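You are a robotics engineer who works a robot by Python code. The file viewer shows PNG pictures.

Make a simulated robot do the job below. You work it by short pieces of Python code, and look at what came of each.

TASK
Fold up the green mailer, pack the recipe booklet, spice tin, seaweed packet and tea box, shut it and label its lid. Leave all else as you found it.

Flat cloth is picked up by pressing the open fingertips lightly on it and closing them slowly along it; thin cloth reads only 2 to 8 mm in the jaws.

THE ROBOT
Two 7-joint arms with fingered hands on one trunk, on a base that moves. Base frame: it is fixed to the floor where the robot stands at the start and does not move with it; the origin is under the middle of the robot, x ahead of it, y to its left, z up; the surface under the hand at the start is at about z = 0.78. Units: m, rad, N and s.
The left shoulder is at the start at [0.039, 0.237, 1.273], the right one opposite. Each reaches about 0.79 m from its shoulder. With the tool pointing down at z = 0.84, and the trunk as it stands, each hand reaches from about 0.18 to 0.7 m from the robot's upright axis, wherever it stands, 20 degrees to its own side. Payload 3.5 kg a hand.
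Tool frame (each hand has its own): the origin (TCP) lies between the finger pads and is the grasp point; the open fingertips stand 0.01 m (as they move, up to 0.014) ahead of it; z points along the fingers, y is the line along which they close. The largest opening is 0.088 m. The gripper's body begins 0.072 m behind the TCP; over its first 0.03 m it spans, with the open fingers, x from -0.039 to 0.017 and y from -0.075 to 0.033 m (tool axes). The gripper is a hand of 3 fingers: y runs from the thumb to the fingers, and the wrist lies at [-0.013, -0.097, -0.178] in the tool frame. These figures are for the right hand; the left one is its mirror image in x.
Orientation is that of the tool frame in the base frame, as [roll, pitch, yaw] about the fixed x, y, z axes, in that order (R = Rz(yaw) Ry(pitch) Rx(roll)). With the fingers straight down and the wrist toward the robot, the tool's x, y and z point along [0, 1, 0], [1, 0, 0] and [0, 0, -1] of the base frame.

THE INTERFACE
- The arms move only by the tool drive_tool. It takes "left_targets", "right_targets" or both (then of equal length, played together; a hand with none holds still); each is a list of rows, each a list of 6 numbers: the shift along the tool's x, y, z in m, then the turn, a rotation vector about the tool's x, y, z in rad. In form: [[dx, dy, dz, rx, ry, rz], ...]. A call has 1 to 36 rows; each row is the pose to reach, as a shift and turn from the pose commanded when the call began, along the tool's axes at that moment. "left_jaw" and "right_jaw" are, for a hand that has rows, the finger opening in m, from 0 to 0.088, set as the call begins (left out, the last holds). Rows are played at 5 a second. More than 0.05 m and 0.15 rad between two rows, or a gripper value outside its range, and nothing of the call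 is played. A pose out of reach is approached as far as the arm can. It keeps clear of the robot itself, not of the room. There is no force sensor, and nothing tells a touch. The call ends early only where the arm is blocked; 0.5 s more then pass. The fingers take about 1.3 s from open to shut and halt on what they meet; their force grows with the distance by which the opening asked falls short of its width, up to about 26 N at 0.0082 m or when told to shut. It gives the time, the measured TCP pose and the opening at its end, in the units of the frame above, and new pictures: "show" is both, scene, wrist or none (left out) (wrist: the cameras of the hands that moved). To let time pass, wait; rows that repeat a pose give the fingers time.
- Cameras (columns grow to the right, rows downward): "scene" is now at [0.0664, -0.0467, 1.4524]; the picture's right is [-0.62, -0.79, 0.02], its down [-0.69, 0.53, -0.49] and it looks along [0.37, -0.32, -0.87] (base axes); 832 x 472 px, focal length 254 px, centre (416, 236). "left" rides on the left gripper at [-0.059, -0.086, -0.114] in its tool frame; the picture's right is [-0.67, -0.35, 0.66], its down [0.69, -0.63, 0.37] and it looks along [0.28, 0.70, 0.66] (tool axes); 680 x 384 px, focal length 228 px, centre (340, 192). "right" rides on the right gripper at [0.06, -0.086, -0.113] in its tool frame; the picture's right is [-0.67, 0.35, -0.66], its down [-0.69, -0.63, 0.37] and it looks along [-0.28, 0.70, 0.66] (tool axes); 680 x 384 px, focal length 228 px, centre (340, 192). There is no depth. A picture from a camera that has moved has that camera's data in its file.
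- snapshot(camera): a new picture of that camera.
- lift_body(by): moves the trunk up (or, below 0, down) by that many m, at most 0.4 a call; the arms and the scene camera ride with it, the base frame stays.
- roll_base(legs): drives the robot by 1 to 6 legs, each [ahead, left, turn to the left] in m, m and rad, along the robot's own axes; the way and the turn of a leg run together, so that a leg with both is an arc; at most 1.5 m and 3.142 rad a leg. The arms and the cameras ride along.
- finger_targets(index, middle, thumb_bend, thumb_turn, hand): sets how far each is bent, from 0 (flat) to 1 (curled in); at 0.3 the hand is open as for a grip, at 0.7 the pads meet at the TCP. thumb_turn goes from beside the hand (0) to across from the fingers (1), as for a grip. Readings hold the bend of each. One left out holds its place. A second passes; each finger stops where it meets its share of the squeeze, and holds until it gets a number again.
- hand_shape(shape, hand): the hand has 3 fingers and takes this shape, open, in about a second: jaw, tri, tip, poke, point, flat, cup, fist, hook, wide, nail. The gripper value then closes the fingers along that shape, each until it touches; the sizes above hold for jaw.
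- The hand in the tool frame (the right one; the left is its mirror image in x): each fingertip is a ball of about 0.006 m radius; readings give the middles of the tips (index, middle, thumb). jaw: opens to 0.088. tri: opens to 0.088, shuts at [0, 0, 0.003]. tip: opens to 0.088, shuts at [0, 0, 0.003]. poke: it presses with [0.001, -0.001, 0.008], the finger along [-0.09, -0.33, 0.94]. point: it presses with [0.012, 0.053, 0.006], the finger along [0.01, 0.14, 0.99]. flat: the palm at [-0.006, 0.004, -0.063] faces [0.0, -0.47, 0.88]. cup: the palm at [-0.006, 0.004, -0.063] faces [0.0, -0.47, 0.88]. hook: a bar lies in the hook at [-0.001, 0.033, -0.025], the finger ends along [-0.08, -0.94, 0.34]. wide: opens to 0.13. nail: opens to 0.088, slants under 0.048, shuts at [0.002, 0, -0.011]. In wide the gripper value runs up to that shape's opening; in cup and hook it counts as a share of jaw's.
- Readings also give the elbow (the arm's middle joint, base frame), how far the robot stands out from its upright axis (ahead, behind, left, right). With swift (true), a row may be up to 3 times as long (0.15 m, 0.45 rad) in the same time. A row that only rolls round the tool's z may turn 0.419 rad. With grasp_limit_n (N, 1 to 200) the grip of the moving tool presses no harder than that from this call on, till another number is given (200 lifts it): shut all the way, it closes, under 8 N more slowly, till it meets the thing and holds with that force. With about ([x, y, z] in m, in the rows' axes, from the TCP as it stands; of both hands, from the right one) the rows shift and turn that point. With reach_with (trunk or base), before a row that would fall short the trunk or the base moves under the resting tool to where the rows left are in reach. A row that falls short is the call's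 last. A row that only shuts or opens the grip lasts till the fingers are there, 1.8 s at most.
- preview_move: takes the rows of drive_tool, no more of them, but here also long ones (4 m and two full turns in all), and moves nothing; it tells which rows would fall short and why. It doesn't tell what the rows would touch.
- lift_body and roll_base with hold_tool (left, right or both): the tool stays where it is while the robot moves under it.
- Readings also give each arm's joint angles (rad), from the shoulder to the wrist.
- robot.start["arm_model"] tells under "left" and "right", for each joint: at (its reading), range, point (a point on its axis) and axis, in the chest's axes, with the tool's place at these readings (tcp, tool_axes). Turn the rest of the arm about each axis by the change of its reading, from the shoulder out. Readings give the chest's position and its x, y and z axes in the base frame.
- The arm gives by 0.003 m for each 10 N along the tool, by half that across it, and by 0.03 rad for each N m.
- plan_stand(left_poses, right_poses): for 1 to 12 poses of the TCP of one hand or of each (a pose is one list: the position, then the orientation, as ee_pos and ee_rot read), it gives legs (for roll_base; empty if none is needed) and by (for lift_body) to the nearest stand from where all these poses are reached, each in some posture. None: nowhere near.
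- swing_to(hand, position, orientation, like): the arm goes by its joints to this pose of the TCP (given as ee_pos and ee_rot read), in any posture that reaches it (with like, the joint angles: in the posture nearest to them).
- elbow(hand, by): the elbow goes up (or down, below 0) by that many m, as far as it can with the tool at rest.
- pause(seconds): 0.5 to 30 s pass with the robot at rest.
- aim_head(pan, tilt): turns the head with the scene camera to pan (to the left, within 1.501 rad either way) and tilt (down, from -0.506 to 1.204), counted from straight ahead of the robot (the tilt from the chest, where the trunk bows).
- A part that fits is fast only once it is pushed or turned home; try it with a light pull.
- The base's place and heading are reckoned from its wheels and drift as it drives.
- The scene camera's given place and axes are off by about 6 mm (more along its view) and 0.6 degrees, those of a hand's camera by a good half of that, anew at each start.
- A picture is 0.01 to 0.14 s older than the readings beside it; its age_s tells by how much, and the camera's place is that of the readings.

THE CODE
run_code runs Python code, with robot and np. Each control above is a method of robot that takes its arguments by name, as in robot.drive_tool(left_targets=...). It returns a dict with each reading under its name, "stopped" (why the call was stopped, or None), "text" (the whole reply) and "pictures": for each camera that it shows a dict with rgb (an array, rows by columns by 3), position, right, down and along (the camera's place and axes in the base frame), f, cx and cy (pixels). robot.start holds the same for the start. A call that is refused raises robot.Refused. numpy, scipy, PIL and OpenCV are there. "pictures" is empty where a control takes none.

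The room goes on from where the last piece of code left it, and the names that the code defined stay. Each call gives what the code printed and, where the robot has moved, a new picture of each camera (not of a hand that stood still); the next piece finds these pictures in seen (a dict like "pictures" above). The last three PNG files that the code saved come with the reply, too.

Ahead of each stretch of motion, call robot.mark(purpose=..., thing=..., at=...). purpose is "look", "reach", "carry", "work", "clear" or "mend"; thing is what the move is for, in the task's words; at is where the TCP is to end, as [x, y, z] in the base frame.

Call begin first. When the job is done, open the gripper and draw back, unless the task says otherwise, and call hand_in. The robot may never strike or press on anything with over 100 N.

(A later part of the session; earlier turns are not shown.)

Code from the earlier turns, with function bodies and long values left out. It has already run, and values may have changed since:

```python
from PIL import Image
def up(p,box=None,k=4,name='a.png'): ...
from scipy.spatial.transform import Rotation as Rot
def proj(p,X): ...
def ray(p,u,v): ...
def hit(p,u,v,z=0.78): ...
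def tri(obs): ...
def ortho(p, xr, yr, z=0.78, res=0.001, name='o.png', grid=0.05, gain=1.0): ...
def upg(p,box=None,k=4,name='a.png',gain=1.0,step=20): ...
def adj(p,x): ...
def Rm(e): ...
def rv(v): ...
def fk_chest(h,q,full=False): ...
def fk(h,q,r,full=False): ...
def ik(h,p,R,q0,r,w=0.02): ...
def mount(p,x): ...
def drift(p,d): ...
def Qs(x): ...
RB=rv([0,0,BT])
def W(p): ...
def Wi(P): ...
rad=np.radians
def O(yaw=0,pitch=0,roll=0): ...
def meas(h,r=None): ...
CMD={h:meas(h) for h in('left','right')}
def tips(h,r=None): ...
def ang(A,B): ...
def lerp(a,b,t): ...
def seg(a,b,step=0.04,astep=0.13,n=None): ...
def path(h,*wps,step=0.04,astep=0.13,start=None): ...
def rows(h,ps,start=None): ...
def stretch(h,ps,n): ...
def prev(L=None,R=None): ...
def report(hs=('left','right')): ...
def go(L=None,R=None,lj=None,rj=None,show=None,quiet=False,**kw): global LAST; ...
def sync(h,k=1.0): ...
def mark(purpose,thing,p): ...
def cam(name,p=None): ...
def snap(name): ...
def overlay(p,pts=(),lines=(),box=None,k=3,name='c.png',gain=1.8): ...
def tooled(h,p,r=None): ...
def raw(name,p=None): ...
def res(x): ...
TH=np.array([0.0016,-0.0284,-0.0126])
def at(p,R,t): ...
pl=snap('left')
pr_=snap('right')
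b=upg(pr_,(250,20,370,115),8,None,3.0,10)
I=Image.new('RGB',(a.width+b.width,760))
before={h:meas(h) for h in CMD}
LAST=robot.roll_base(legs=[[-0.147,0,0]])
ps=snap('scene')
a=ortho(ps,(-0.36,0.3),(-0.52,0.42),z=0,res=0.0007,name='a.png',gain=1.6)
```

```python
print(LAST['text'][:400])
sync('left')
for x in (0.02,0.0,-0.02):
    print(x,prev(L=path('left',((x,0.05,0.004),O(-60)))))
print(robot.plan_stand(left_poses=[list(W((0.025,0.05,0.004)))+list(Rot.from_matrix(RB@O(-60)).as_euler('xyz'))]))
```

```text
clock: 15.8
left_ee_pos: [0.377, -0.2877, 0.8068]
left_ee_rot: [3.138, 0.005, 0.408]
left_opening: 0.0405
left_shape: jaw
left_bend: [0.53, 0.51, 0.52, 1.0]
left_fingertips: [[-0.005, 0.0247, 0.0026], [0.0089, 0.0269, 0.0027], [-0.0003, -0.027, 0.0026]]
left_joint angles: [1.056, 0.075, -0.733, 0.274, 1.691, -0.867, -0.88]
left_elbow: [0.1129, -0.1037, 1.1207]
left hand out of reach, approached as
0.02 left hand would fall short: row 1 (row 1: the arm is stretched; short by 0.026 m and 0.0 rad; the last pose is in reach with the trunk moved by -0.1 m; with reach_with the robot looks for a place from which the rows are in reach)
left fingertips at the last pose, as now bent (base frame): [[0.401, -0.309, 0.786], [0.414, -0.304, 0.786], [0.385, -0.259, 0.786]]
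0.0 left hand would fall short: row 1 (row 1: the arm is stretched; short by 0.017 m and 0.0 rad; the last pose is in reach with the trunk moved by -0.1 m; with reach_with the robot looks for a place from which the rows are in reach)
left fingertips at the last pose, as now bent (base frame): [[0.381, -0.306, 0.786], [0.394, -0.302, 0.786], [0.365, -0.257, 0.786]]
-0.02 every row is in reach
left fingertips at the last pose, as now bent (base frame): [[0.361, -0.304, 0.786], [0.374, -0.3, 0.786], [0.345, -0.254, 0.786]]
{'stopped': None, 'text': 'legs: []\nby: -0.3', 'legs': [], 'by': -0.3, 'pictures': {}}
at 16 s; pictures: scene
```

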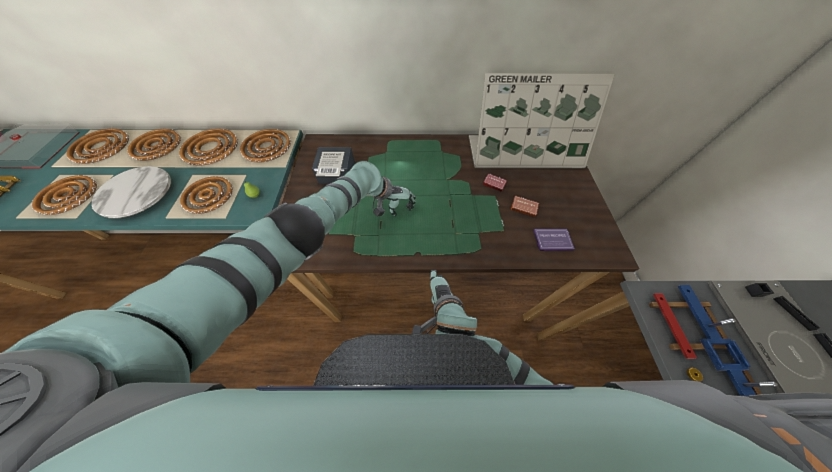

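```python
KNOWN=('clock','left_','right_','trunk travel','robot x','stands out','chest','head pan')
def extra(r=None):
    r=r or LAST
    return [l for l in r['text'].split('\n') if not l.startswith(KNOWN)]
def go(L=None,R=None,lj=None,rj=None,show=None,quiet=False,check=True,**kw):
    global LAST
    n=max(len(L or []),len(R or []))
    P={}
    if L: P['left']=stretch('left',L,n)
    if R: P['right']=stretch('right',R,n)
    for i in range(0,n,36):
        k={h+'_targets':rows(h,P[h][i:i+36]) for h in P}
        if check and 'reach_with' not in kw:
            t=robot.preview_move(**k)['text']
            if 'every row is in reach' not in t: raise RuntimeError('not played: '+t)
        k.update(kw)
        if i==0:
            if lj is not None: k['left_jaw']=lj
            if rj is not None: k['right_jaw']=rj
        if show: k['show']=show
        LAST=robot.drive_tool(**k)
        for h in P: CMD[h]=P[h][i:i+36][-1]
        ex=extra()
        if ex: print('NOTE',ex)
        if LAST['stopped'] or any('reach' in l for l in ex):
            print('STOPPED',LAST['stopped']); report(list(P))
            for h in P: sync(h)
            raise RuntimeError('call ended early')
    if not quiet: print('t',LAST['clock']); report(list(P))
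    return LAST
mark("reach","green mailer",(0.02,0.05,0.004))
LAST=robot.lift_body(by=-0.10,hold_tool='both'); print(extra(),LAST['chest position'],LAST['chest axes']); report()
sync('left'); sync('right')
go(L=path('left',((0.02,0.05,0.016),O(-60)),((0.02,0.05,0.009),None),((0.02,0.05,0.0045),None)))
```

```text
[] [-0.1963, -0.2616, 1.1658] [[0.9861, -0.112, -0.123], [0.1128, 0.9936, -0.0001], [0.1222, -0.0138, 0.9924]]
left tcp [-0.0006  0.0469  0.0254] err mm [-2.1  0.7  2.1] rot [ 0.2 -0.  -0.1] open 0.0405 jaw [0.53, 0.51, 0.52, 1.0]
   tipsW [[0.0074, 0.023, 0.0229], [0.0205, 0.028, 0.0227], [-0.0143, 0.0701, 0.0228]] tool [[-0.005, 0.0247, 0.0026], [0.0089, 0.0269, 0.0027], [-0.0003, -0.027, 0.0026]] q [1.033, 0.468, -0.867, 1.173, 1.494, -1.086, -0.094]
right tcp [-0.2669 -0.0485  0.0063] err mm [-1.5 -0.4 -0.3] rot [ 0.2 -0.3 -0.1] open 0.0435 nail [0.57, 0.93, 0.38, 1.0]
   tipsW [[-0.2419, -0.0451, 0.0231], [-0.2771, -0.0565, 0.0439], [-0.2976, -0.0515, 0.0108]] tool [[0.0013, 0.0282, -0.011], [-0.007, -0.0025, -0.0391], [-0.0004, -0.0291, -0.0109]] q [-0.129, 0.206, -0.838, 2.265, -0.154, -1.511, 1.136]
NOTE ["left joints allow a turn about the tool's z of: [0.349, -2.094]"]
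t 19.0
left tcp [0.0212 0.0496 0.0093] err mm [ 1.2 -0.4  4.8] rot [-0.1  0.2 -0.1] open 0.0409 jaw [0.53, 0.52, 0.51, 1.0]
   tipsW [[0.0292, 0.0257, 0.0067], [0.0424, 0.0307, 0.0066], [0.0066, 0.0731, 0.0074]] tool [[-0.005, 0.0247, 0.0026], [0.0089, 0.0269, 0.0027], [-0.001, -0.0277, 0.0019]] q [1.066, 0.389, -0.843, 0.965, 1.543, -1.054, -0.26]
at 19 s; pictures: scene, left
```

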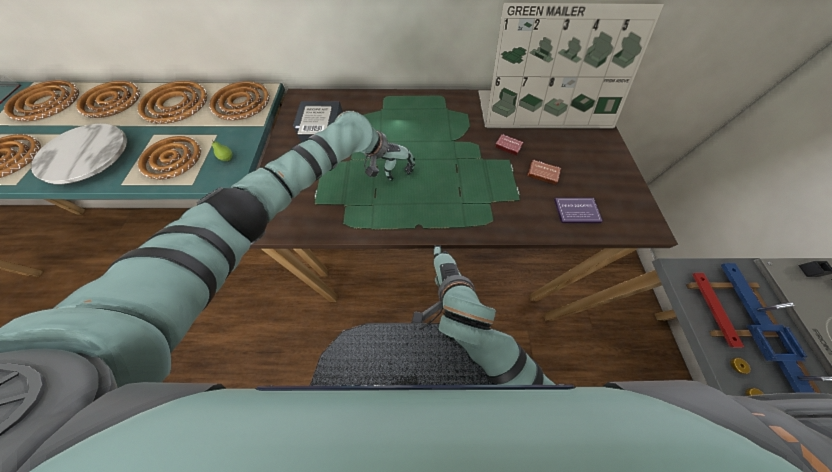

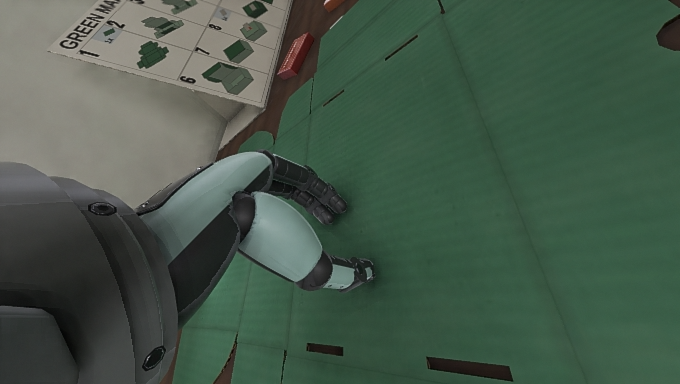

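```python
mark("carry","green mailer",(-0.127,0.05,0.0045))
go(L=path('left',((-0.01,0.05,0.0045),None,0.01)))
ps=snap('scene'); a=ortho(ps,(-0.3,0.4),(-0.42,0.42),z=0,res=0.0007,name='a.png',gain=1.6)
```

```text
NOTE ["left joints allow a turn about the tool's z of: [0.698, -2.269]"]
t 20.2
left tcp [-0.0078  0.05    0.0091] err mm [ 2.2 -0.   4.6] rot [-0.2 -0.3 -0.1] open 0.0398 jaw [0.51, 0.52, 0.52, 1.0]
   tipsW [[0.0007, 0.0247, 0.0052], [0.0134, 0.0311, 0.0066], [-0.0207, 0.0718, 0.0057]] tool [[-0.0053, 0.0261, 0.004], [0.0089, 0.0269, 0.0027], [-0.0003, -0.0254, 0.0033]] q [0.997, 0.466, -0.873, 1.185, 1.459, -1.054, -0.103]
at 20 s; pictures: scene, left, a.png
```

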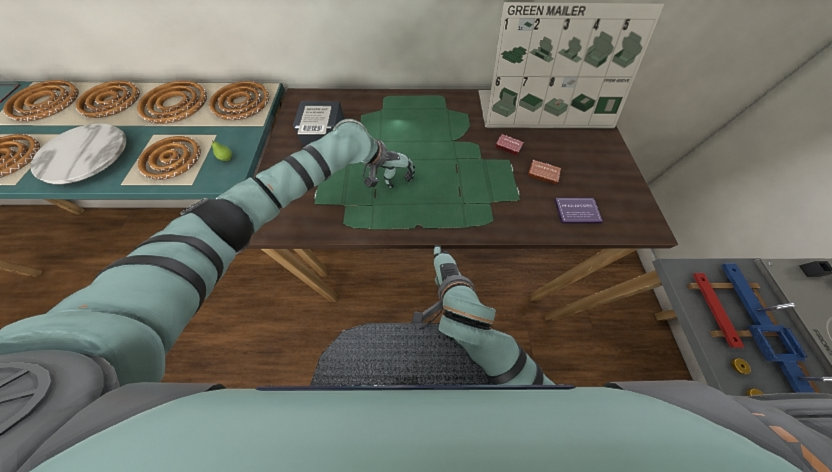

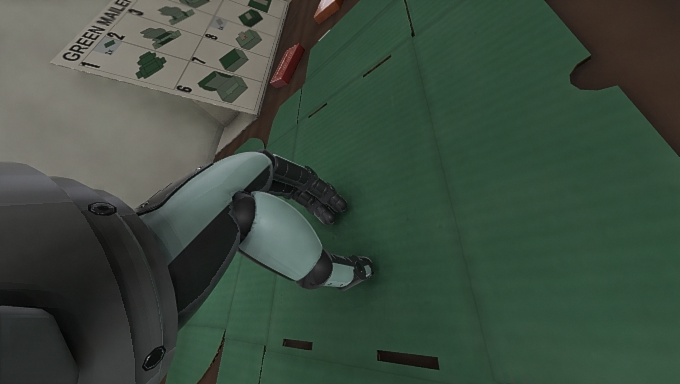

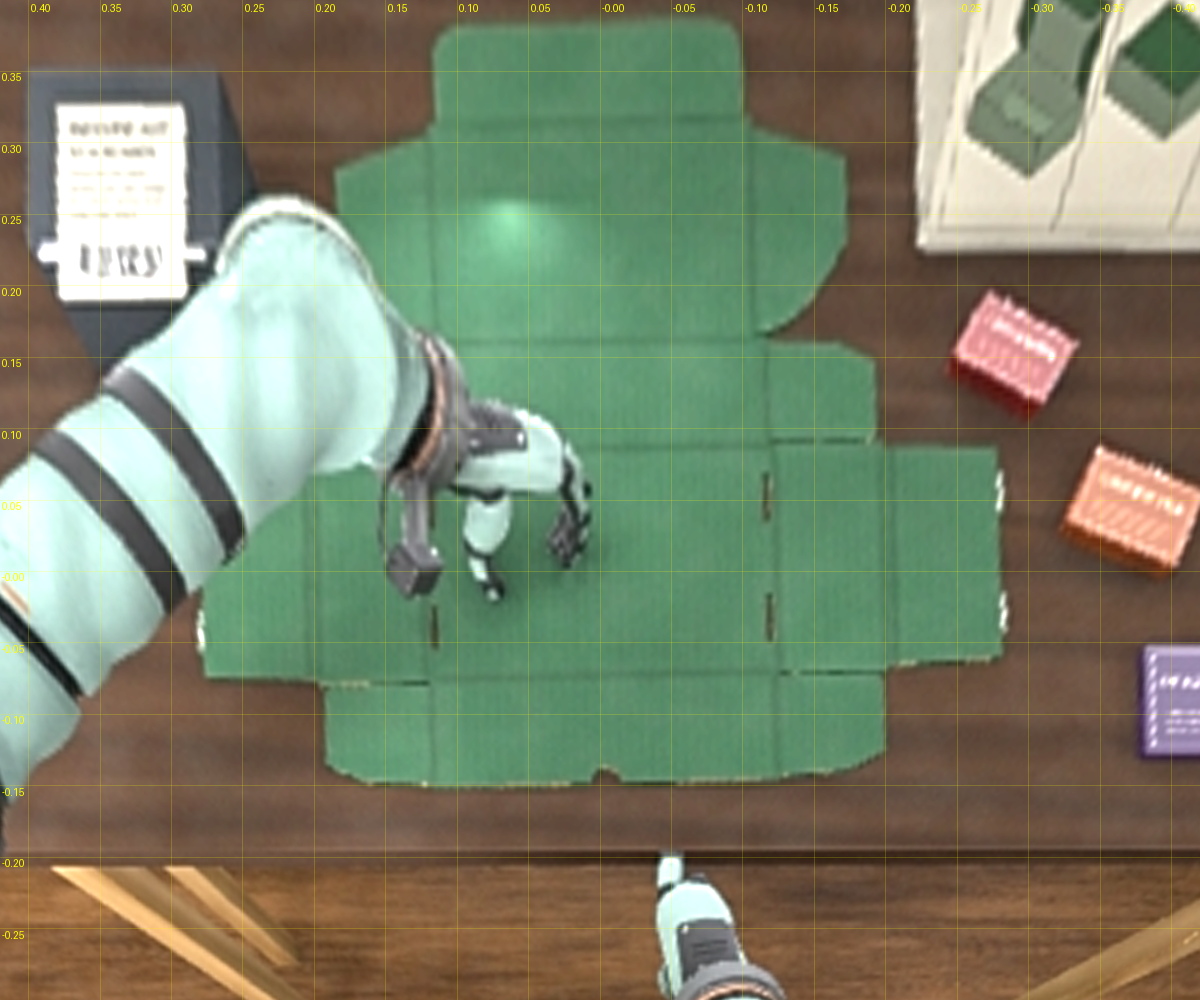

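```python
mark("mend","green mailer",(0.02,0.04,0.005))
go(L=path('left',((-0.005,0.048,0.02),None),((0.012,0.043,0.022),None),((0.02,0.04,0.018),O(-60,1.2)),((0.02,0.04,0.011),None),((0.02,0.04,0.005),None)),lj=0.088)
mark("carry","green mailer",(-0.127,0.04,0.005))
go(L=path('left',((-0.01,0.04,0.005),None,0.01)))
ps=snap('scene'); a=ortho(ps,(-0.3,0.4),(-0.42,0.42),z=0,res=0.0007,name='a.png',gain=1.6)
```

```text
NOTE ["left joints allow a turn about the tool's z of: [0.349, -2.094]"]
t 21.7
left tcp [0.0228 0.0398 0.0072] err mm [ 2.8 -0.2  2.2] rot [-0.2 -0.4 -0. ] open 0.0813 jaw [0.32, 0.3, 0.33, 0.97]
   tipsW [[0.0416, -0.0032, 0.005], [0.056, 0.0004, 0.0055], [-0.003, 0.0841, 0.0045]] tool [[-0.0052, 0.0466, 0.0035], [0.0091, 0.0507, 0.0031], [-0.0002, -0.0513, 0.0013]] q [1.056, 0.374, -0.836, 0.97, 1.517, -1.018, -0.267]
NOTE ["left joints allow a turn about the tool's z of: [0.698, -2.269]"]
t 22.8
left tcp [-0.0074  0.0407  0.0069] err mm [2.6 0.7 1.9] rot [-0.2 -0.5 -0. ] open 0.0809 jaw [0.32, 0.28, 0.36, 0.98]
   tipsW [[0.0114, -0.0024, 0.0047], [0.0271, 0.0003, 0.0052], [-0.0312, 0.0846, 0.0043]] tool [[-0.0052, 0.0466, 0.0035], [0.0097, 0.0521, 0.0032], [0.0013, -0.05, 0.0012]] q [0.986, 0.449, -0.867, 1.183, 1.433, -1.025, -0.112]
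at 23 s; pictures: scene, left, a.png
```

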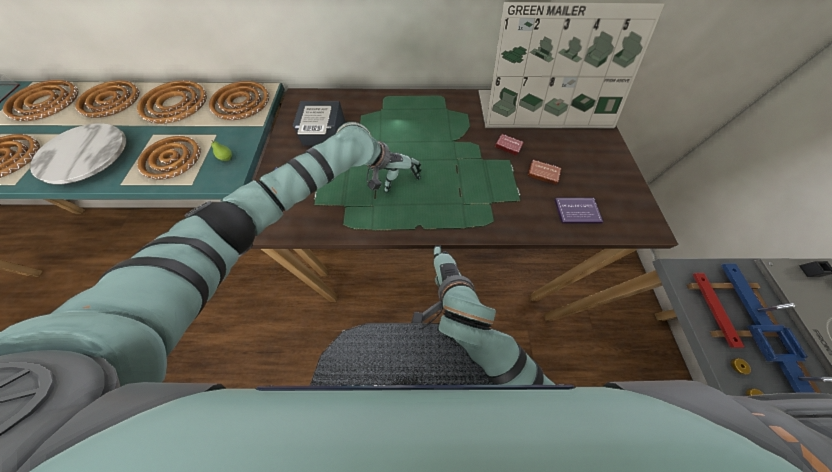

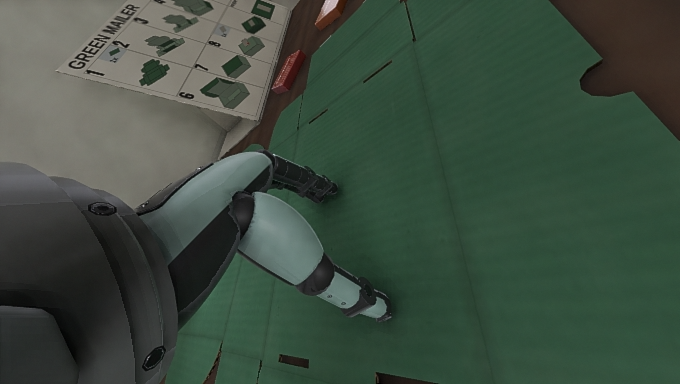

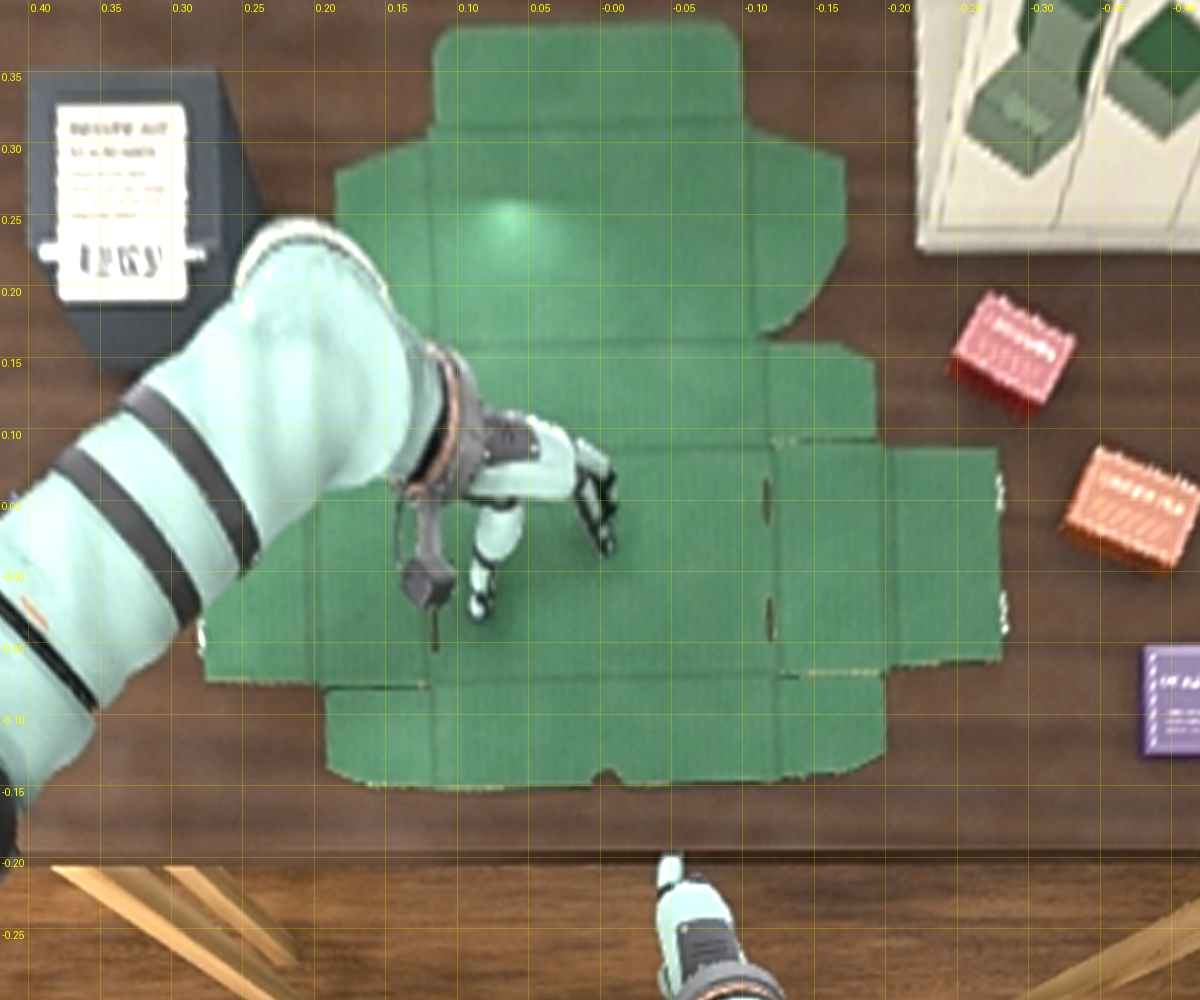

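```python
Rs=O(5,10)
mark("reach","green mailer",at((-0.162,-0.04,0.004),Rs,TH)[0])
go(L=path('left',((-0.005,0.04,0.012),None),((0.015,0.04,0.012),None),((0.018,0.04,0.007),None),((0.018,0.04,0.003),None),((0.018,0.04,0.001),None)),
   R=path('right',at((-0.22,-0.045,0.025),Rs,TH),at((-0.17,-0.04,0.018),Rs,TH),at((-0.164,-0.04,0.008),Rs,TH),at((-0.162,-0.04,0.0035),Rs,TH)),show='wrist')
pr_=cam('right',LAST['pictures']['right'])
a=ortho(pr_,(-0.2,0.0),(-0.2,0.12),z=-0.001,res=0.0003,name='a.png',gain=2.2,grid=0.01)
```

```text
NOTE ["left joints allow a turn about the tool's z of: [0.349, -2.094]", "right joints allow a turn about the tool's z of: [0.524, -5.585]"]
t 24.6
left tcp [0.0182 0.0405 0.0056] err mm [0.2 0.5 4.6] rot [-0.6 -0.7 -0.1] open 0.0805 jaw [0.31, 0.31, 0.35, 0.97]
   tipsW [[0.0376, -0.0031, 0.0041], [0.0504, 0.0023, 0.0041], [-0.0083, 0.0842, 0.0035]] tool [[-0.0049, 0.0474, 0.0032], [0.0089, 0.0491, 0.0033], [-0.0012, -0.0512, 0.0003]] q [1.045, 0.382, -0.836, 0.995, 1.508, -1.012, -0.258]
right tcp [-0.1322 -0.0393 -0.0014] err mm [-0.4 -0.3  2.6] rot [ 0.3  0.  -0.1] open 0.0435 nail [0.57, 0.93, 0.38, 1.0]
   tipsW [[-0.1065, -0.0359, 0.0143], [-0.1408, -0.0473, 0.0366], [-0.1626, -0.0406, 0.0038]] tool [[0.0013, 0.0282, -0.011], [-0.007, -0.0025, -0.0391], [0.0013, -0.029, -0.0104]] q [0.344, 0.232, -0.707, 1.909, 0.215, -1.559, 1.248]
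at 25 s; pictures: scene, right, left, a.png
```

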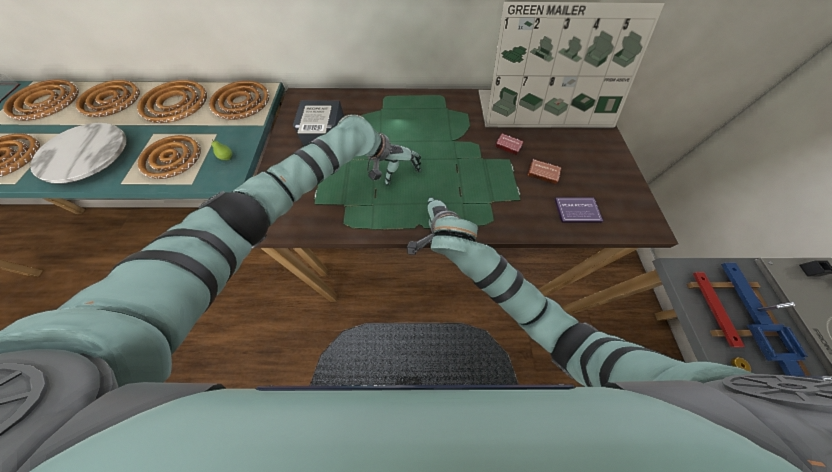

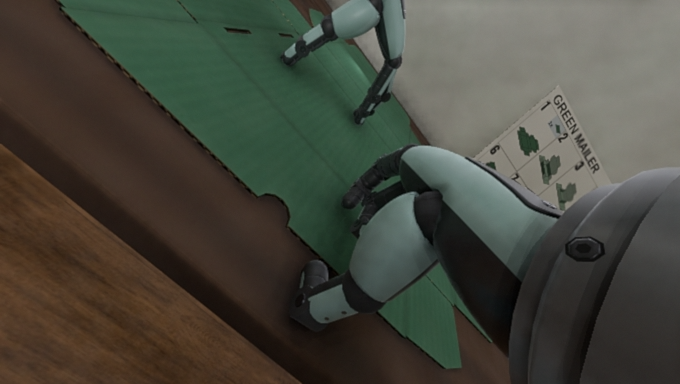

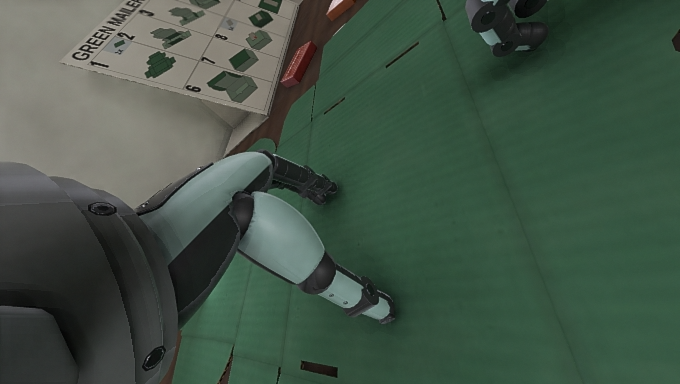

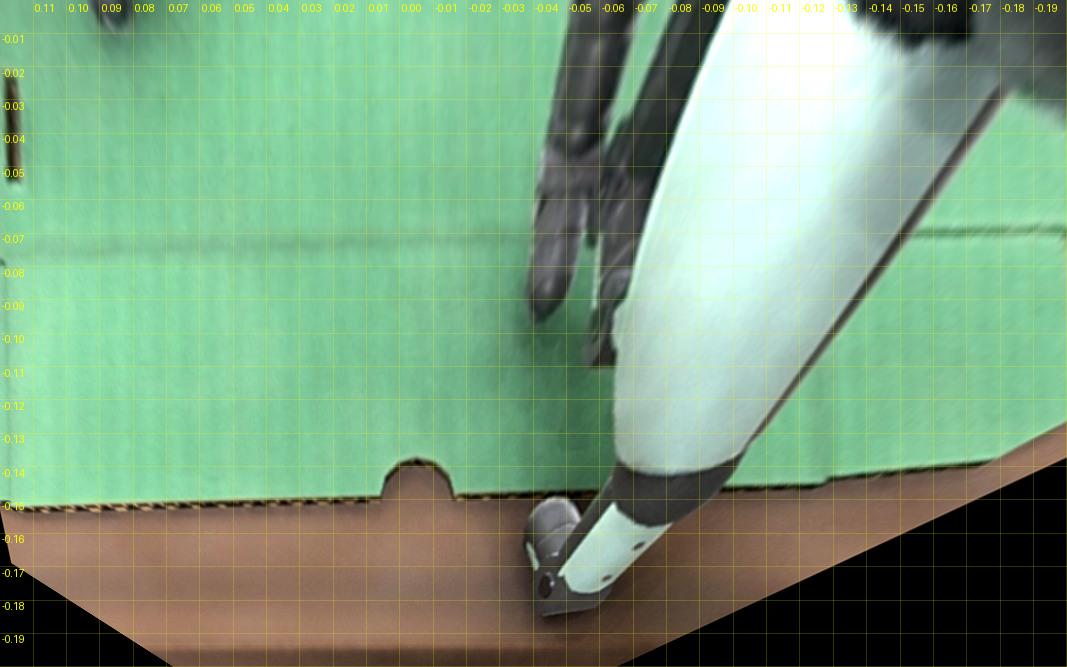

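```python
mark("work","green mailer",at((-0.147,-0.04,0.005),Rs,TH)[0])
go(R=[at((x,-0.04,z),Rs,TH) for x,z in((-0.157,0.0045),(-0.153,0.0045),(-0.150,0.0045),(-0.147,0.0045))],show='wrist')
pr_=cam('right',LAST['pictures']['right'])
a=ortho(pr_,(-0.2,0.0),(-0.2,0.12),z=-0.001,res=0.0003,name='a.png',gain=2.2,grid=0.01)
upg(pr_,(240,200,380,350),7,'b.png',2.4)
report(['left'])
```

```text
NOTE ["right joints allow a turn about the tool's z of: [0.524, -5.411]"]
t 26.0
right tcp [-0.1184 -0.0412 -0.0035] err mm [-1.6 -2.2 -0.5] rot [ 0.3  0.4 -0.1] open 0.0463 nail [0.57, 0.93, 0.38, 1.0]
   tipsW [[-0.0927, -0.0377, 0.0121], [-0.1268, -0.0491, 0.0346], [-0.1491, -0.044, 0.0024]] tool [[0.0013, 0.0282, -0.011], [-0.007, -0.0025, -0.0391], [-0.0002, -0.0294, -0.011]] q [0.377, 0.227, -0.688, 1.868, 0.234, -1.543, 1.234]
left tcp [0.0199 0.0399 0.0072] err mm [ 1.9 -0.1  6.2] rot [ 0.4 -0.1  0.2] open 0.0794 jaw [0.31, 0.26, 0.38, 0.98]
   tipsW [[0.0396, -0.0036, 0.0048], [0.0569, -0.0023, 0.0065], [-0.0041, 0.0839, 0.0057]] tool [[-0.0049, 0.0474, 0.0032], [0.0108, 0.055, 0.0017], [0.0013, -0.0502, 0.0007]] q [1.058, 0.377, -0.841, 0.979, 1.508, -1.026, -0.246]
at 26 s; pictures: scene, right, a.png, b.png
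```

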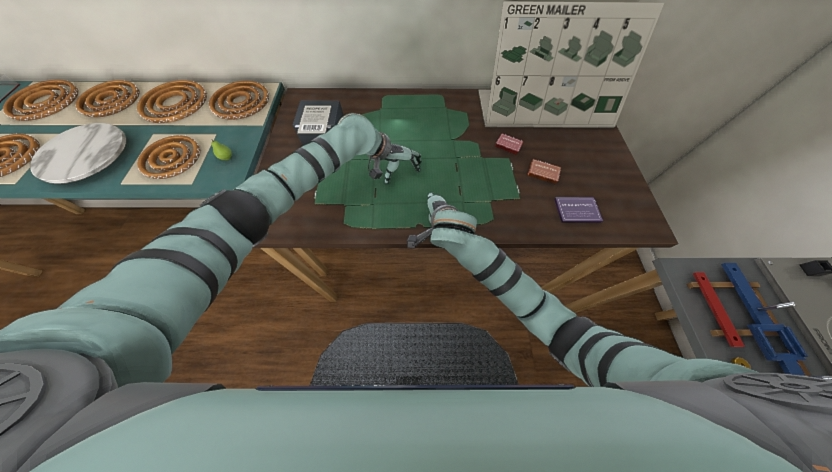

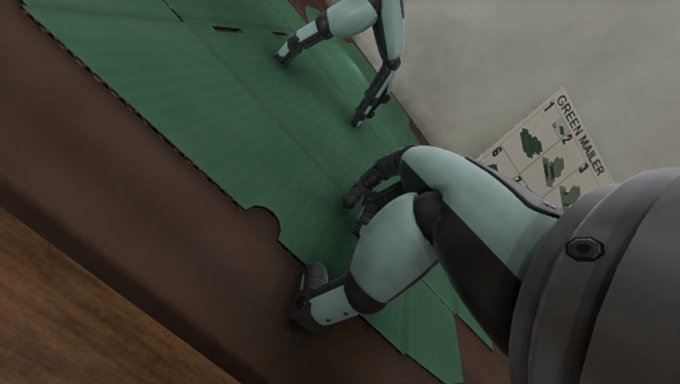

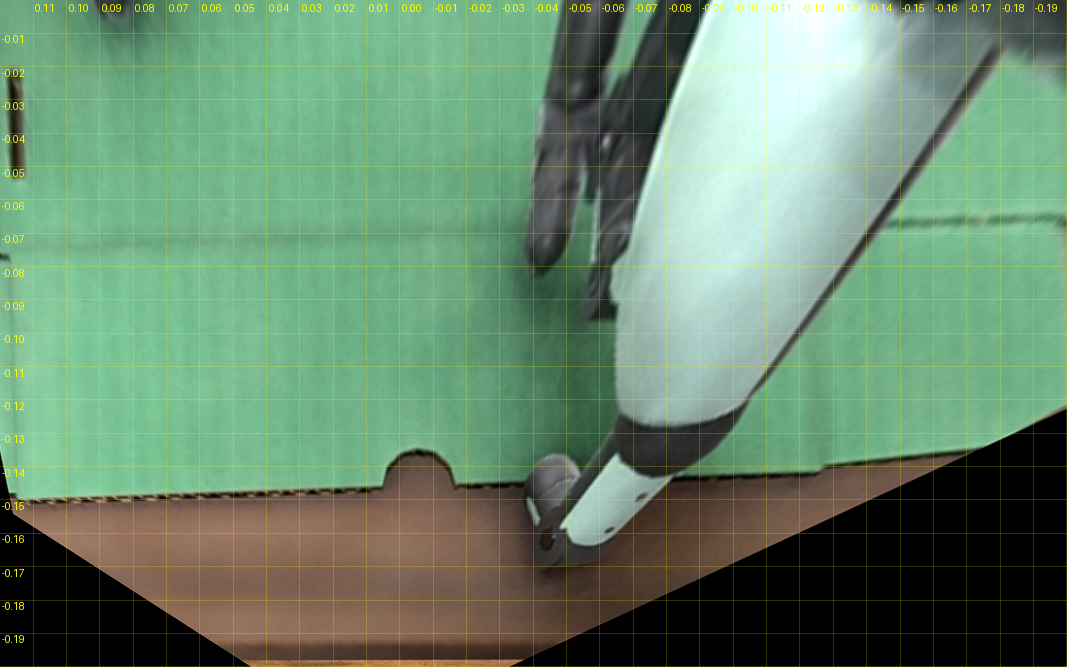

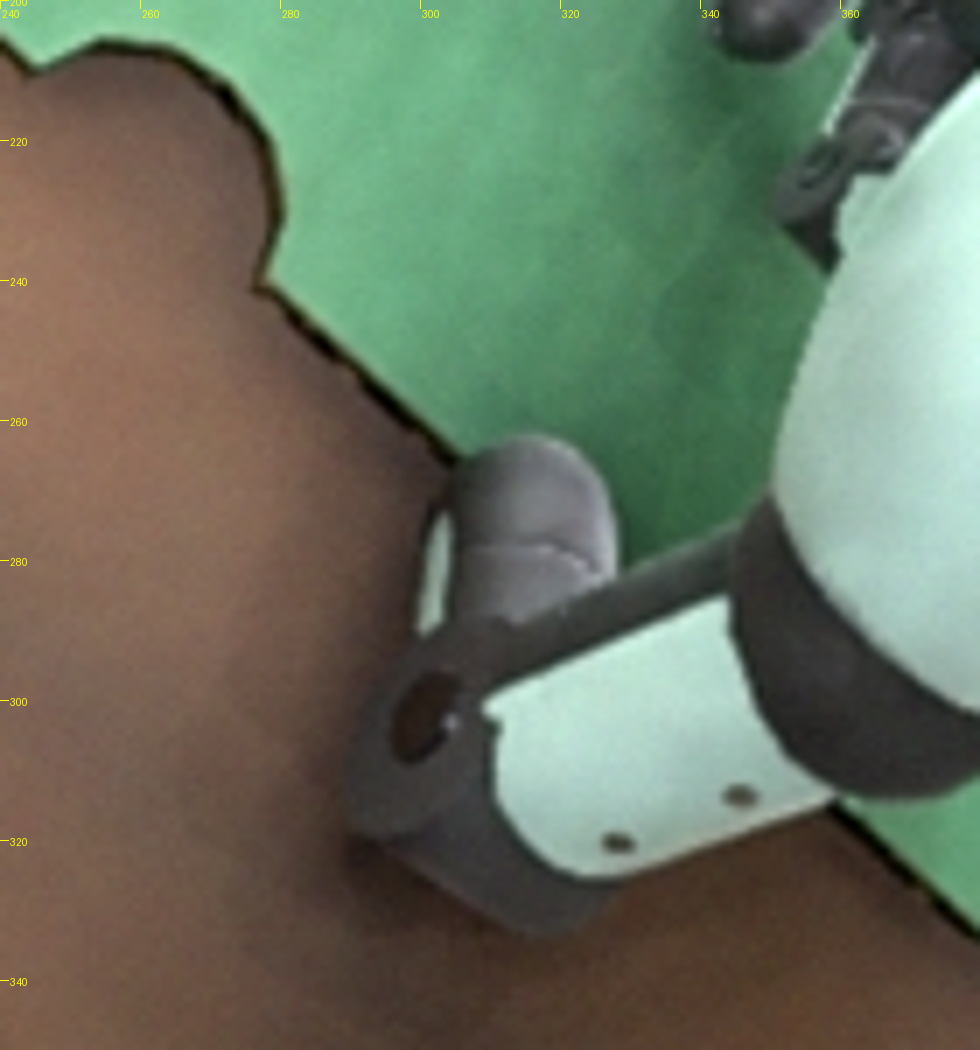

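```python
def arcF(a,rho,off,y=-0.04,cx=-0.0695):
    a=rad(a); return np.array([cx-rho*np.cos(a)+off*np.sin(a),y,rho*np.sin(a)+off*np.cos(a)])
mark("work","green mailer",at(arcF(12,0.0765,0.0045),Rs,TH)[0])
go(R=[at(arcF(a,rho,0.0045),Rs,TH) for a,rho in((1,0.077),(2.5,0.0765),(5,0.0765),(8,0.0765),(12,0.0765))],show='wrist')
pr_=cam('right',LAST['pictures']['right'])
upg(pr_,(200,150,380,350),5,'b.png',2.4)
```

```text
NOTE ["right joints allow a turn about the tool's z of: [0.524, -5.411]"]
t 27.5
right tcp [-0.1121 -0.0381  0.0111] err mm [ 1.1  0.9 -1.7] rot [ 0.2  0.2 -0. ] open 0.0435 nail [0.57, 0.93, 0.38, 1.0]
   tipsW [[-0.0864, -0.0346, 0.0267], [-0.1206, -0.046, 0.0492], [-0.1407, -0.0406, 0.0193]] tool [[0.0013, 0.0282, -0.011], [-0.007, -0.0025, -0.0391], [0.0, -0.0269, -0.013]] q [0.391, 0.211, -0.661, 1.89, 0.262, -1.588, 1.218]
at 28 s; pictures: scene, right, b.png
```

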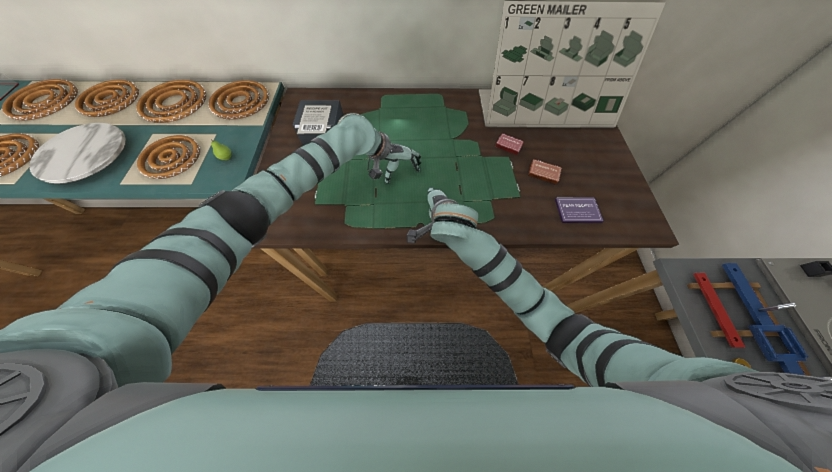

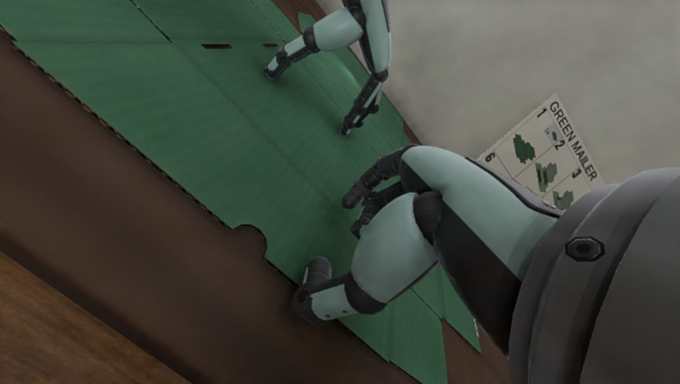

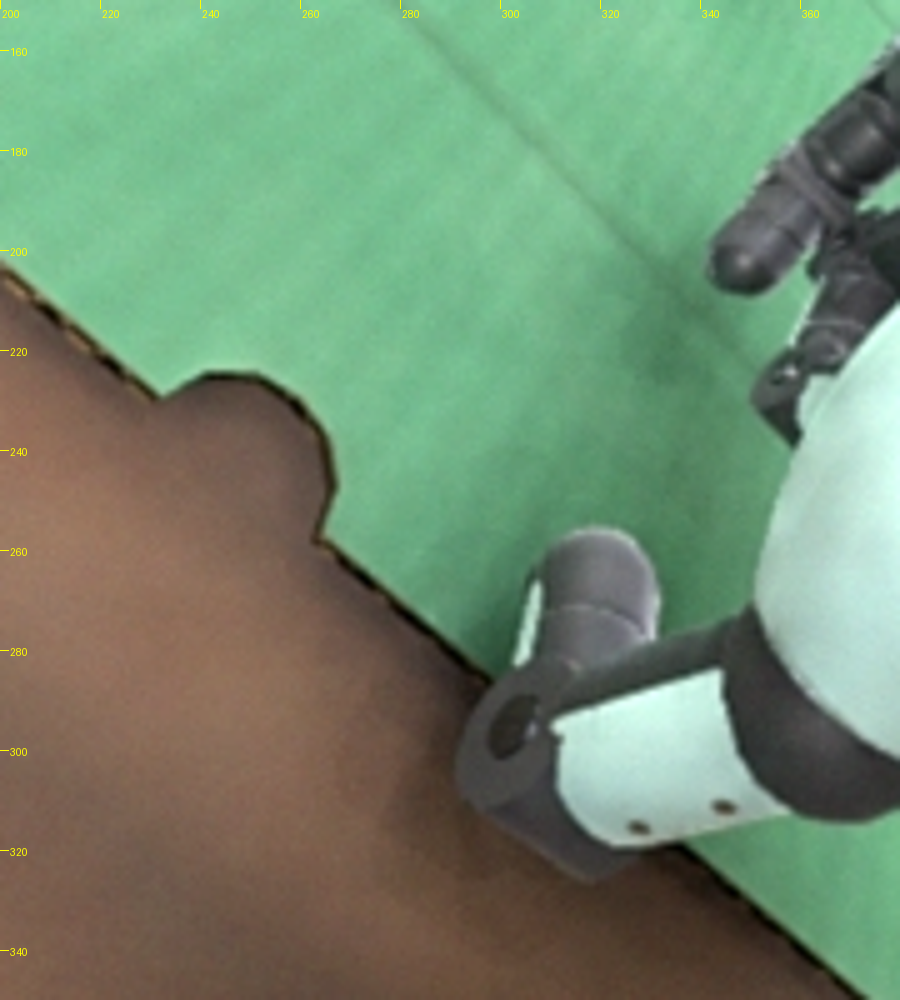

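```python
pl=snap('left'); ps=snap('scene')
a=ortho(pr_,(-0.2,0.0),(-0.2,0.12),z=-0.001,res=0.0003,name='a.png',gain=2.2,grid=0.01)
upg(pl,(380,0,680,384),2.5,'b.png',2.2)
a=ortho(ps,(-0.25,0.4),(-0.42,0.42),z=-0.001,res=0.0007,name='c.png',gain=1.6)
```

```text
at 30 s; pictures: a.png, b.png, c.png
```

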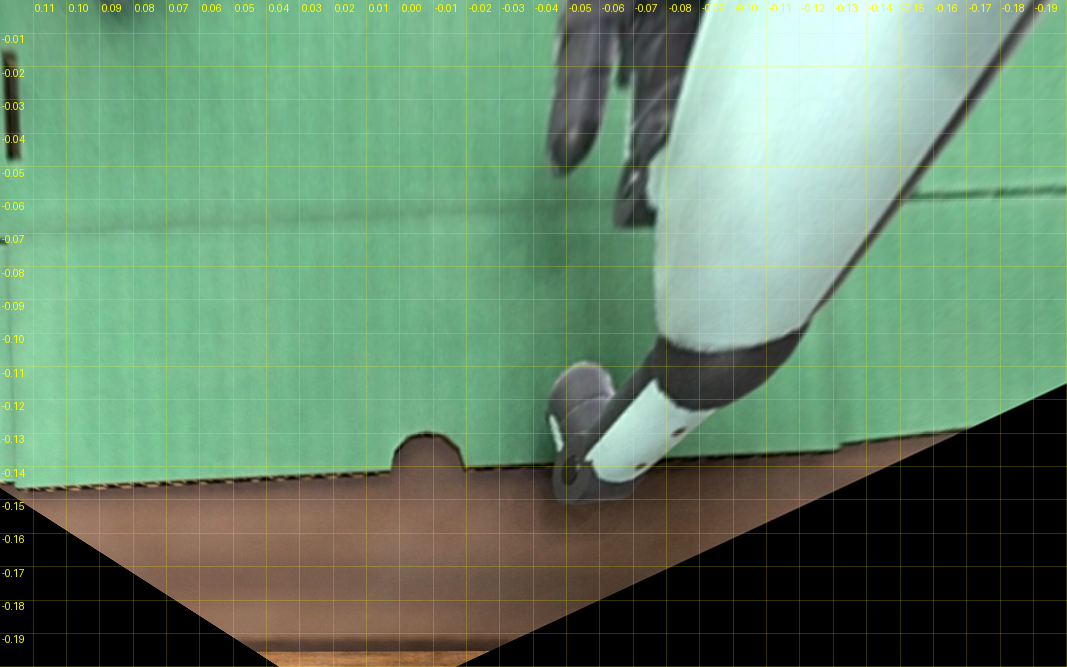

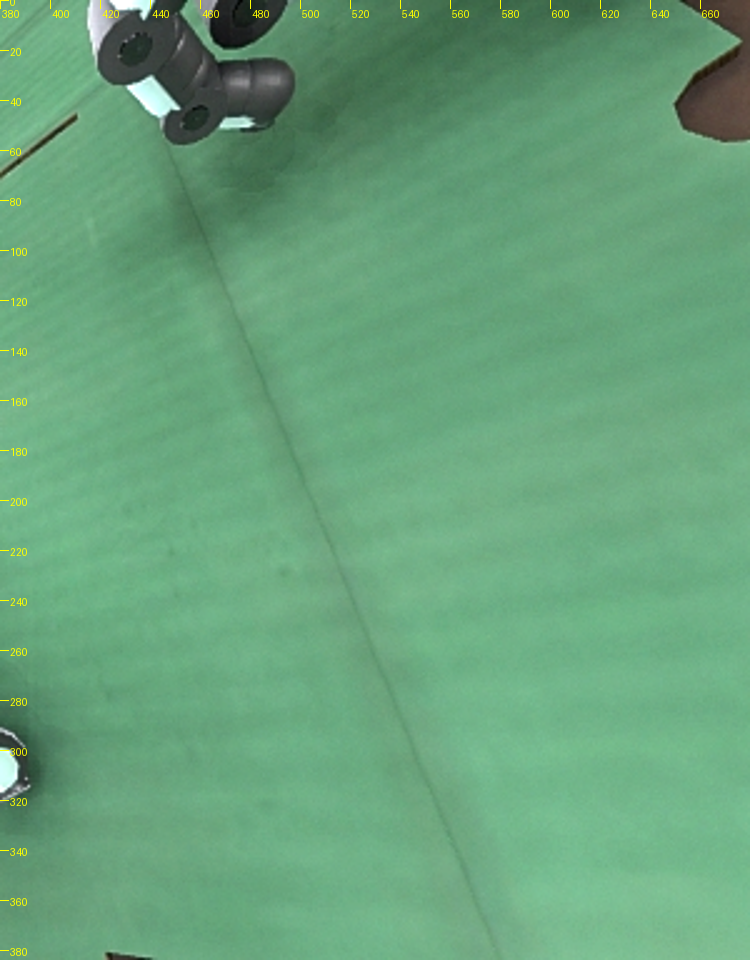

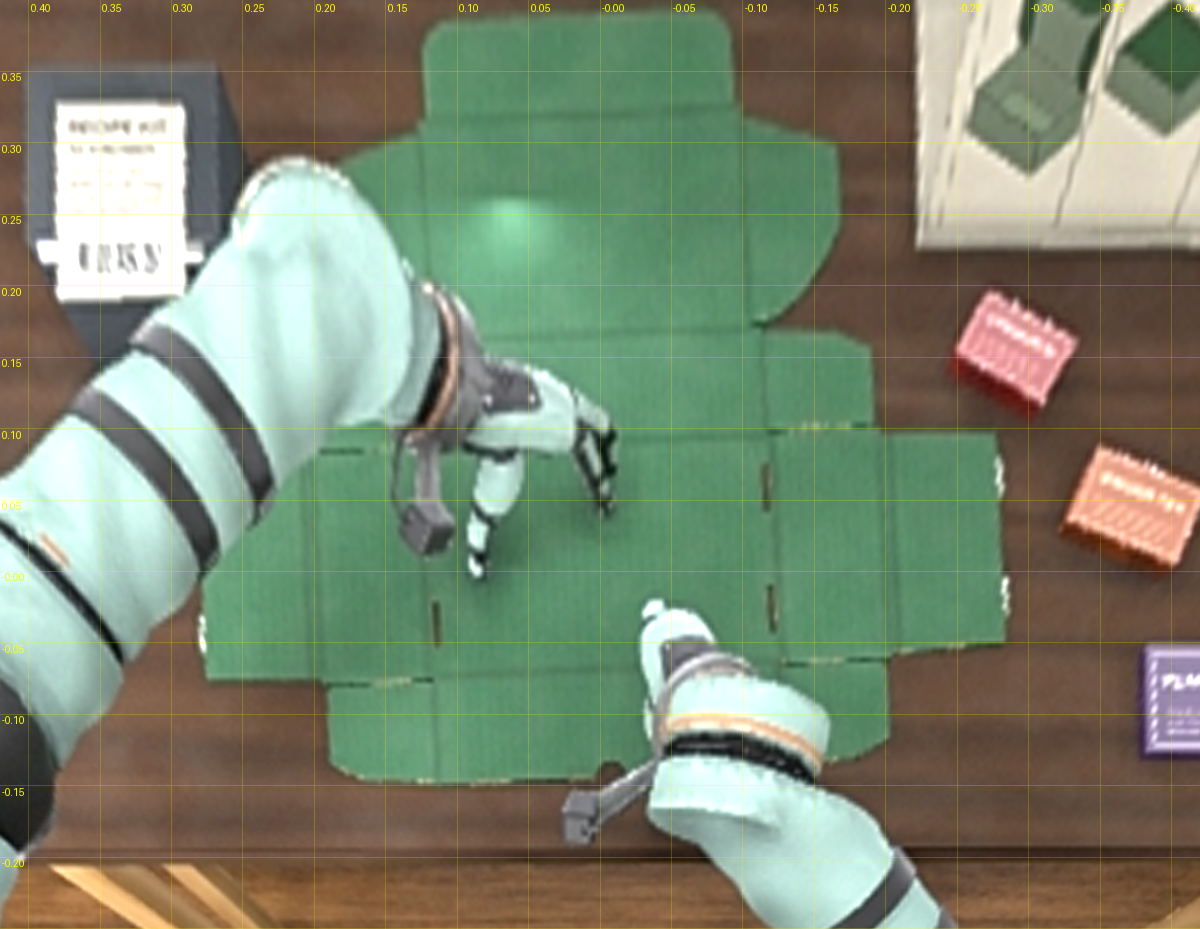

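```python
IX=np.array([0.0013,0.0282,-0.011]); LF=np.array([0.002,0.0263,0.0028])
Rp=O(0,-7)
sync('right',0.6)
mark("reach","green mailer",at((0.112,-0.222,0.003),Rp,IX)[0])
Lp=path('left',((0.018,0.042,0.022),None,0.012),at((0.07,0.17,0.04),O(-15,-4),LF),at((0.091,0.222,0.018),Rp,LF))
Rq=path('right',at((-0.06,-0.08,0.05),O(3,4),IX),at((0.08,-0.2,0.045),Rp,IX),at((0.112,-0.222,0.018),Rp,IX))
go(L=Lp,R=Rq,lj=0.04,show='wrist')
a=ortho(cam('left',LAST['pictures']['left']),(0.0,0.2),(0.1,0.32),z=-0.001,res=0.0004,name=None,gain=2.0,grid=0.01)
b=ortho(cam('right',LAST['pictures']['right']),(0.0,0.2),(-0.32,-0.1),z=-0.001,res=0.0004,name=None,gain=2.0,grid=0.01)
def side(*ims,name='a.png'):
    I=Image.new('RGB',(sum(i.width for i in ims),max(i.height for i in ims))); x=0
    for i in ims: I.paste(i,(x,0)); x+=i.width
    I.save(name)
side(a,b)
```

```text
NOTE ["left joints allow a turn about the tool's z of: [0.873, -1.047]", "right joints allow a turn about the tool's z of: [0.873, -0.698]"]
t 33.0
left tcp [0.0667 0.2199 0.0226] err mm [ 1.5 -0.1 -1.4] rot [-0.1  0.2  0.1] open 0.0396 jaw [0.52, 0.52, 0.51, 1.0]
   tipsW [[0.0922, 0.2149, 0.0165], [0.0924, 0.2293, 0.0158], [0.0401, 0.2188, 0.0244]] tool [[-0.005, 0.0261, 0.0029], [0.0094, 0.0264, 0.0035], [-0.001, -0.0266, 0.0015]] q [1.035, 0.625, -0.834, 1.1, 1.108, -1.25, 0.976]
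right tcp [ 0.0842 -0.2236  0.0116] err mm [ 1.6 -0.3  1.1] rot [-0.5 -0.2 -0.1] open 0.0441 nail [0.57, 0.93, 0.38, 1.0]
   tipsW [[0.1136, -0.2223, 0.0192], [0.0864, -0.2303, 0.0508], [0.056, -0.2225, 0.0266]] tool [[0.0013, 0.0282, -0.011], [-0.007, -0.0025, -0.0391], [0.0009, -0.0298, -0.0116]] q [0.93, 0.377, -0.278, 0.939, 0.78, -1.342, 0.653]
at 33 s; pictures: scene, right, left, a.png
```

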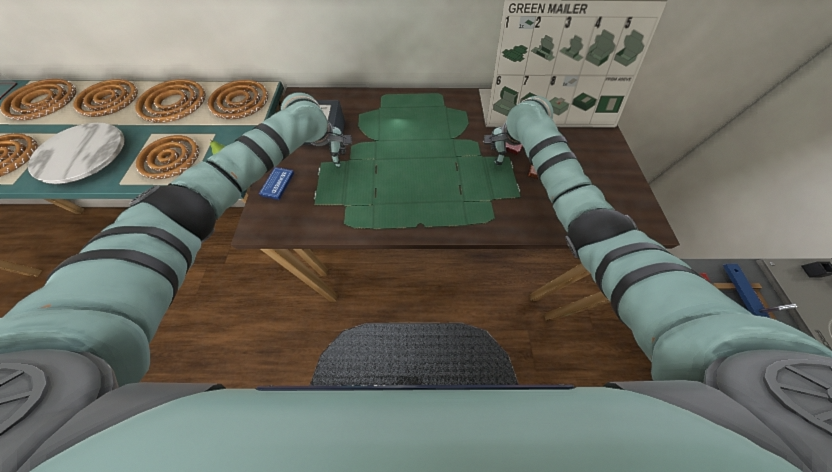

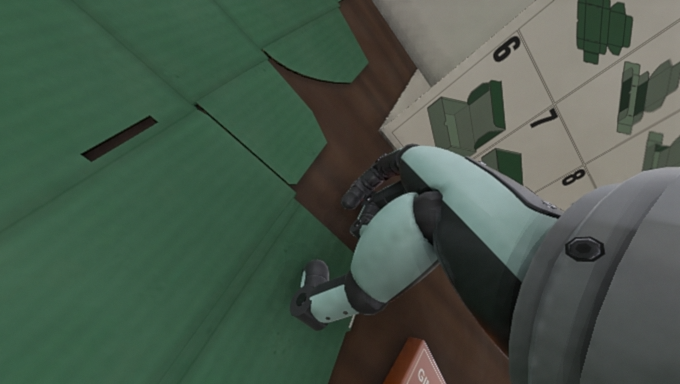

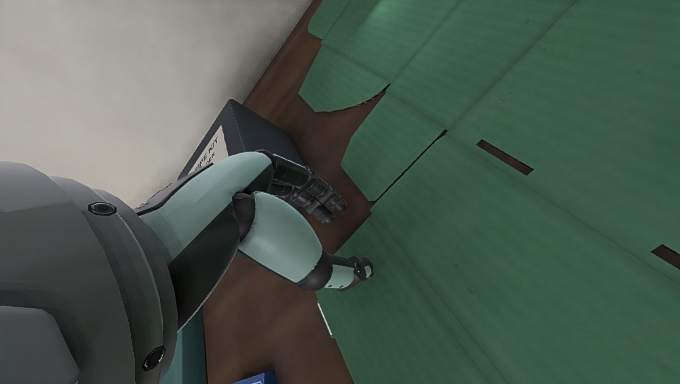

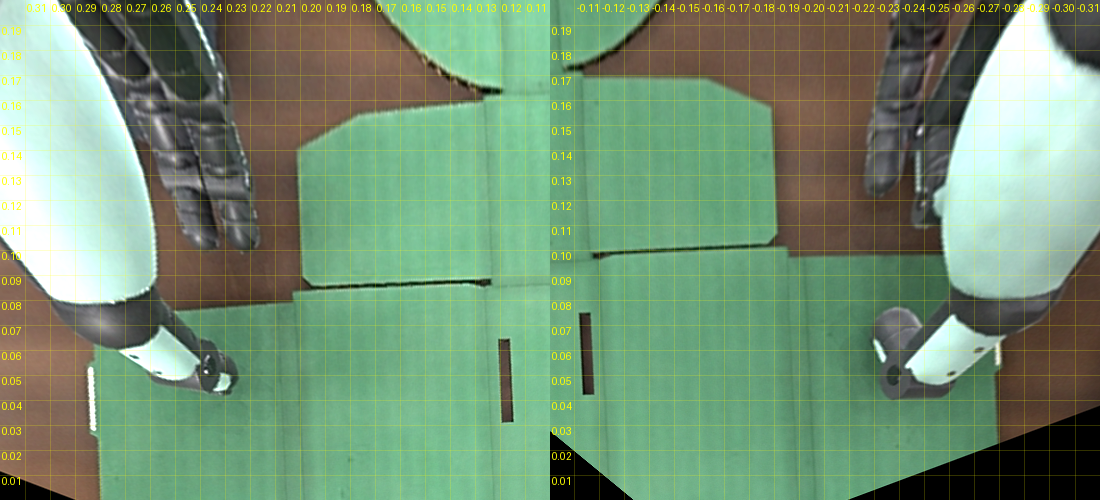

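```python
sync('left',0.6); sync('right',0.6)
mark("carry","green mailer",at((-0.055,-0.222,0.003),Rp,IX)[0])
xl=[0.091,0.090,0.086,0.081,0.070,0.05,0.03,0.01,-0.01,-0.03,-0.045,-0.055]
xr=[0.112,0.110,0.104,0.092,0.073,0.05,0.03,0.01,-0.01,-0.03,-0.045,-0.055]
zs=[0.008]+[0.003]*11
go(L=[at((x,0.222,z),Rp,LF) for x,z in zip(xl,zs)],R=[at((x,-0.222,z),Rp,IX) for x,z in zip(xr,zs)],show='both')
P3={k:cam(k,v) for k,v in LAST['pictures'].items()}
a=ortho(P3['scene'],(-0.35,0.3),(-0.42,0.42),z=-0.001,res=0.0007,name='a.png',gain=1.6)
```

```text
NOTE ["left joints allow a turn about the tool's z of: [4.887, -1.222]", "right joints allow a turn about the tool's z of: [1.745, -4.887]"]
t 36.0
left tcp [-0.08    0.2222  0.0095] err mm [0.7 2.2 0.5] rot [-0.1 -0.3  0.1] open 0.0402 jaw [0.53, 0.52, 0.51, 1.0]
   tipsW [[-0.0552, 0.2168, 0.0043], [-0.0542, 0.2316, 0.0029], [-0.1066, 0.2211, 0.0111]] tool [[-0.0054, 0.0252, 0.0023], [0.0094, 0.0264, 0.0035], [-0.001, -0.0266, 0.0015]] q [0.707, 0.887, -0.84, 1.829, 0.995, -1.459, 1.417]
right tcp [-0.0854 -0.2233 -0.0032] err mm [-1.1  0.   1.3] rot [ 0.1 -0.2 -0.1] open 0.0442 nail [0.57, 0.93, 0.38, 1.0]
   tipsW [[-0.0561, -0.2221, 0.0044], [-0.0833, -0.2304, 0.0359], [-0.1136, -0.2223, 0.0118]] tool [[0.0013, 0.0282, -0.011], [-0.007, -0.0025, -0.0391], [0.0009, -0.0298, -0.0116]] q [0.382, 0.45, -0.253, 1.806, 0.819, -1.709, 0.963]
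at 36 s; pictures: scene, right, left, a.png
```

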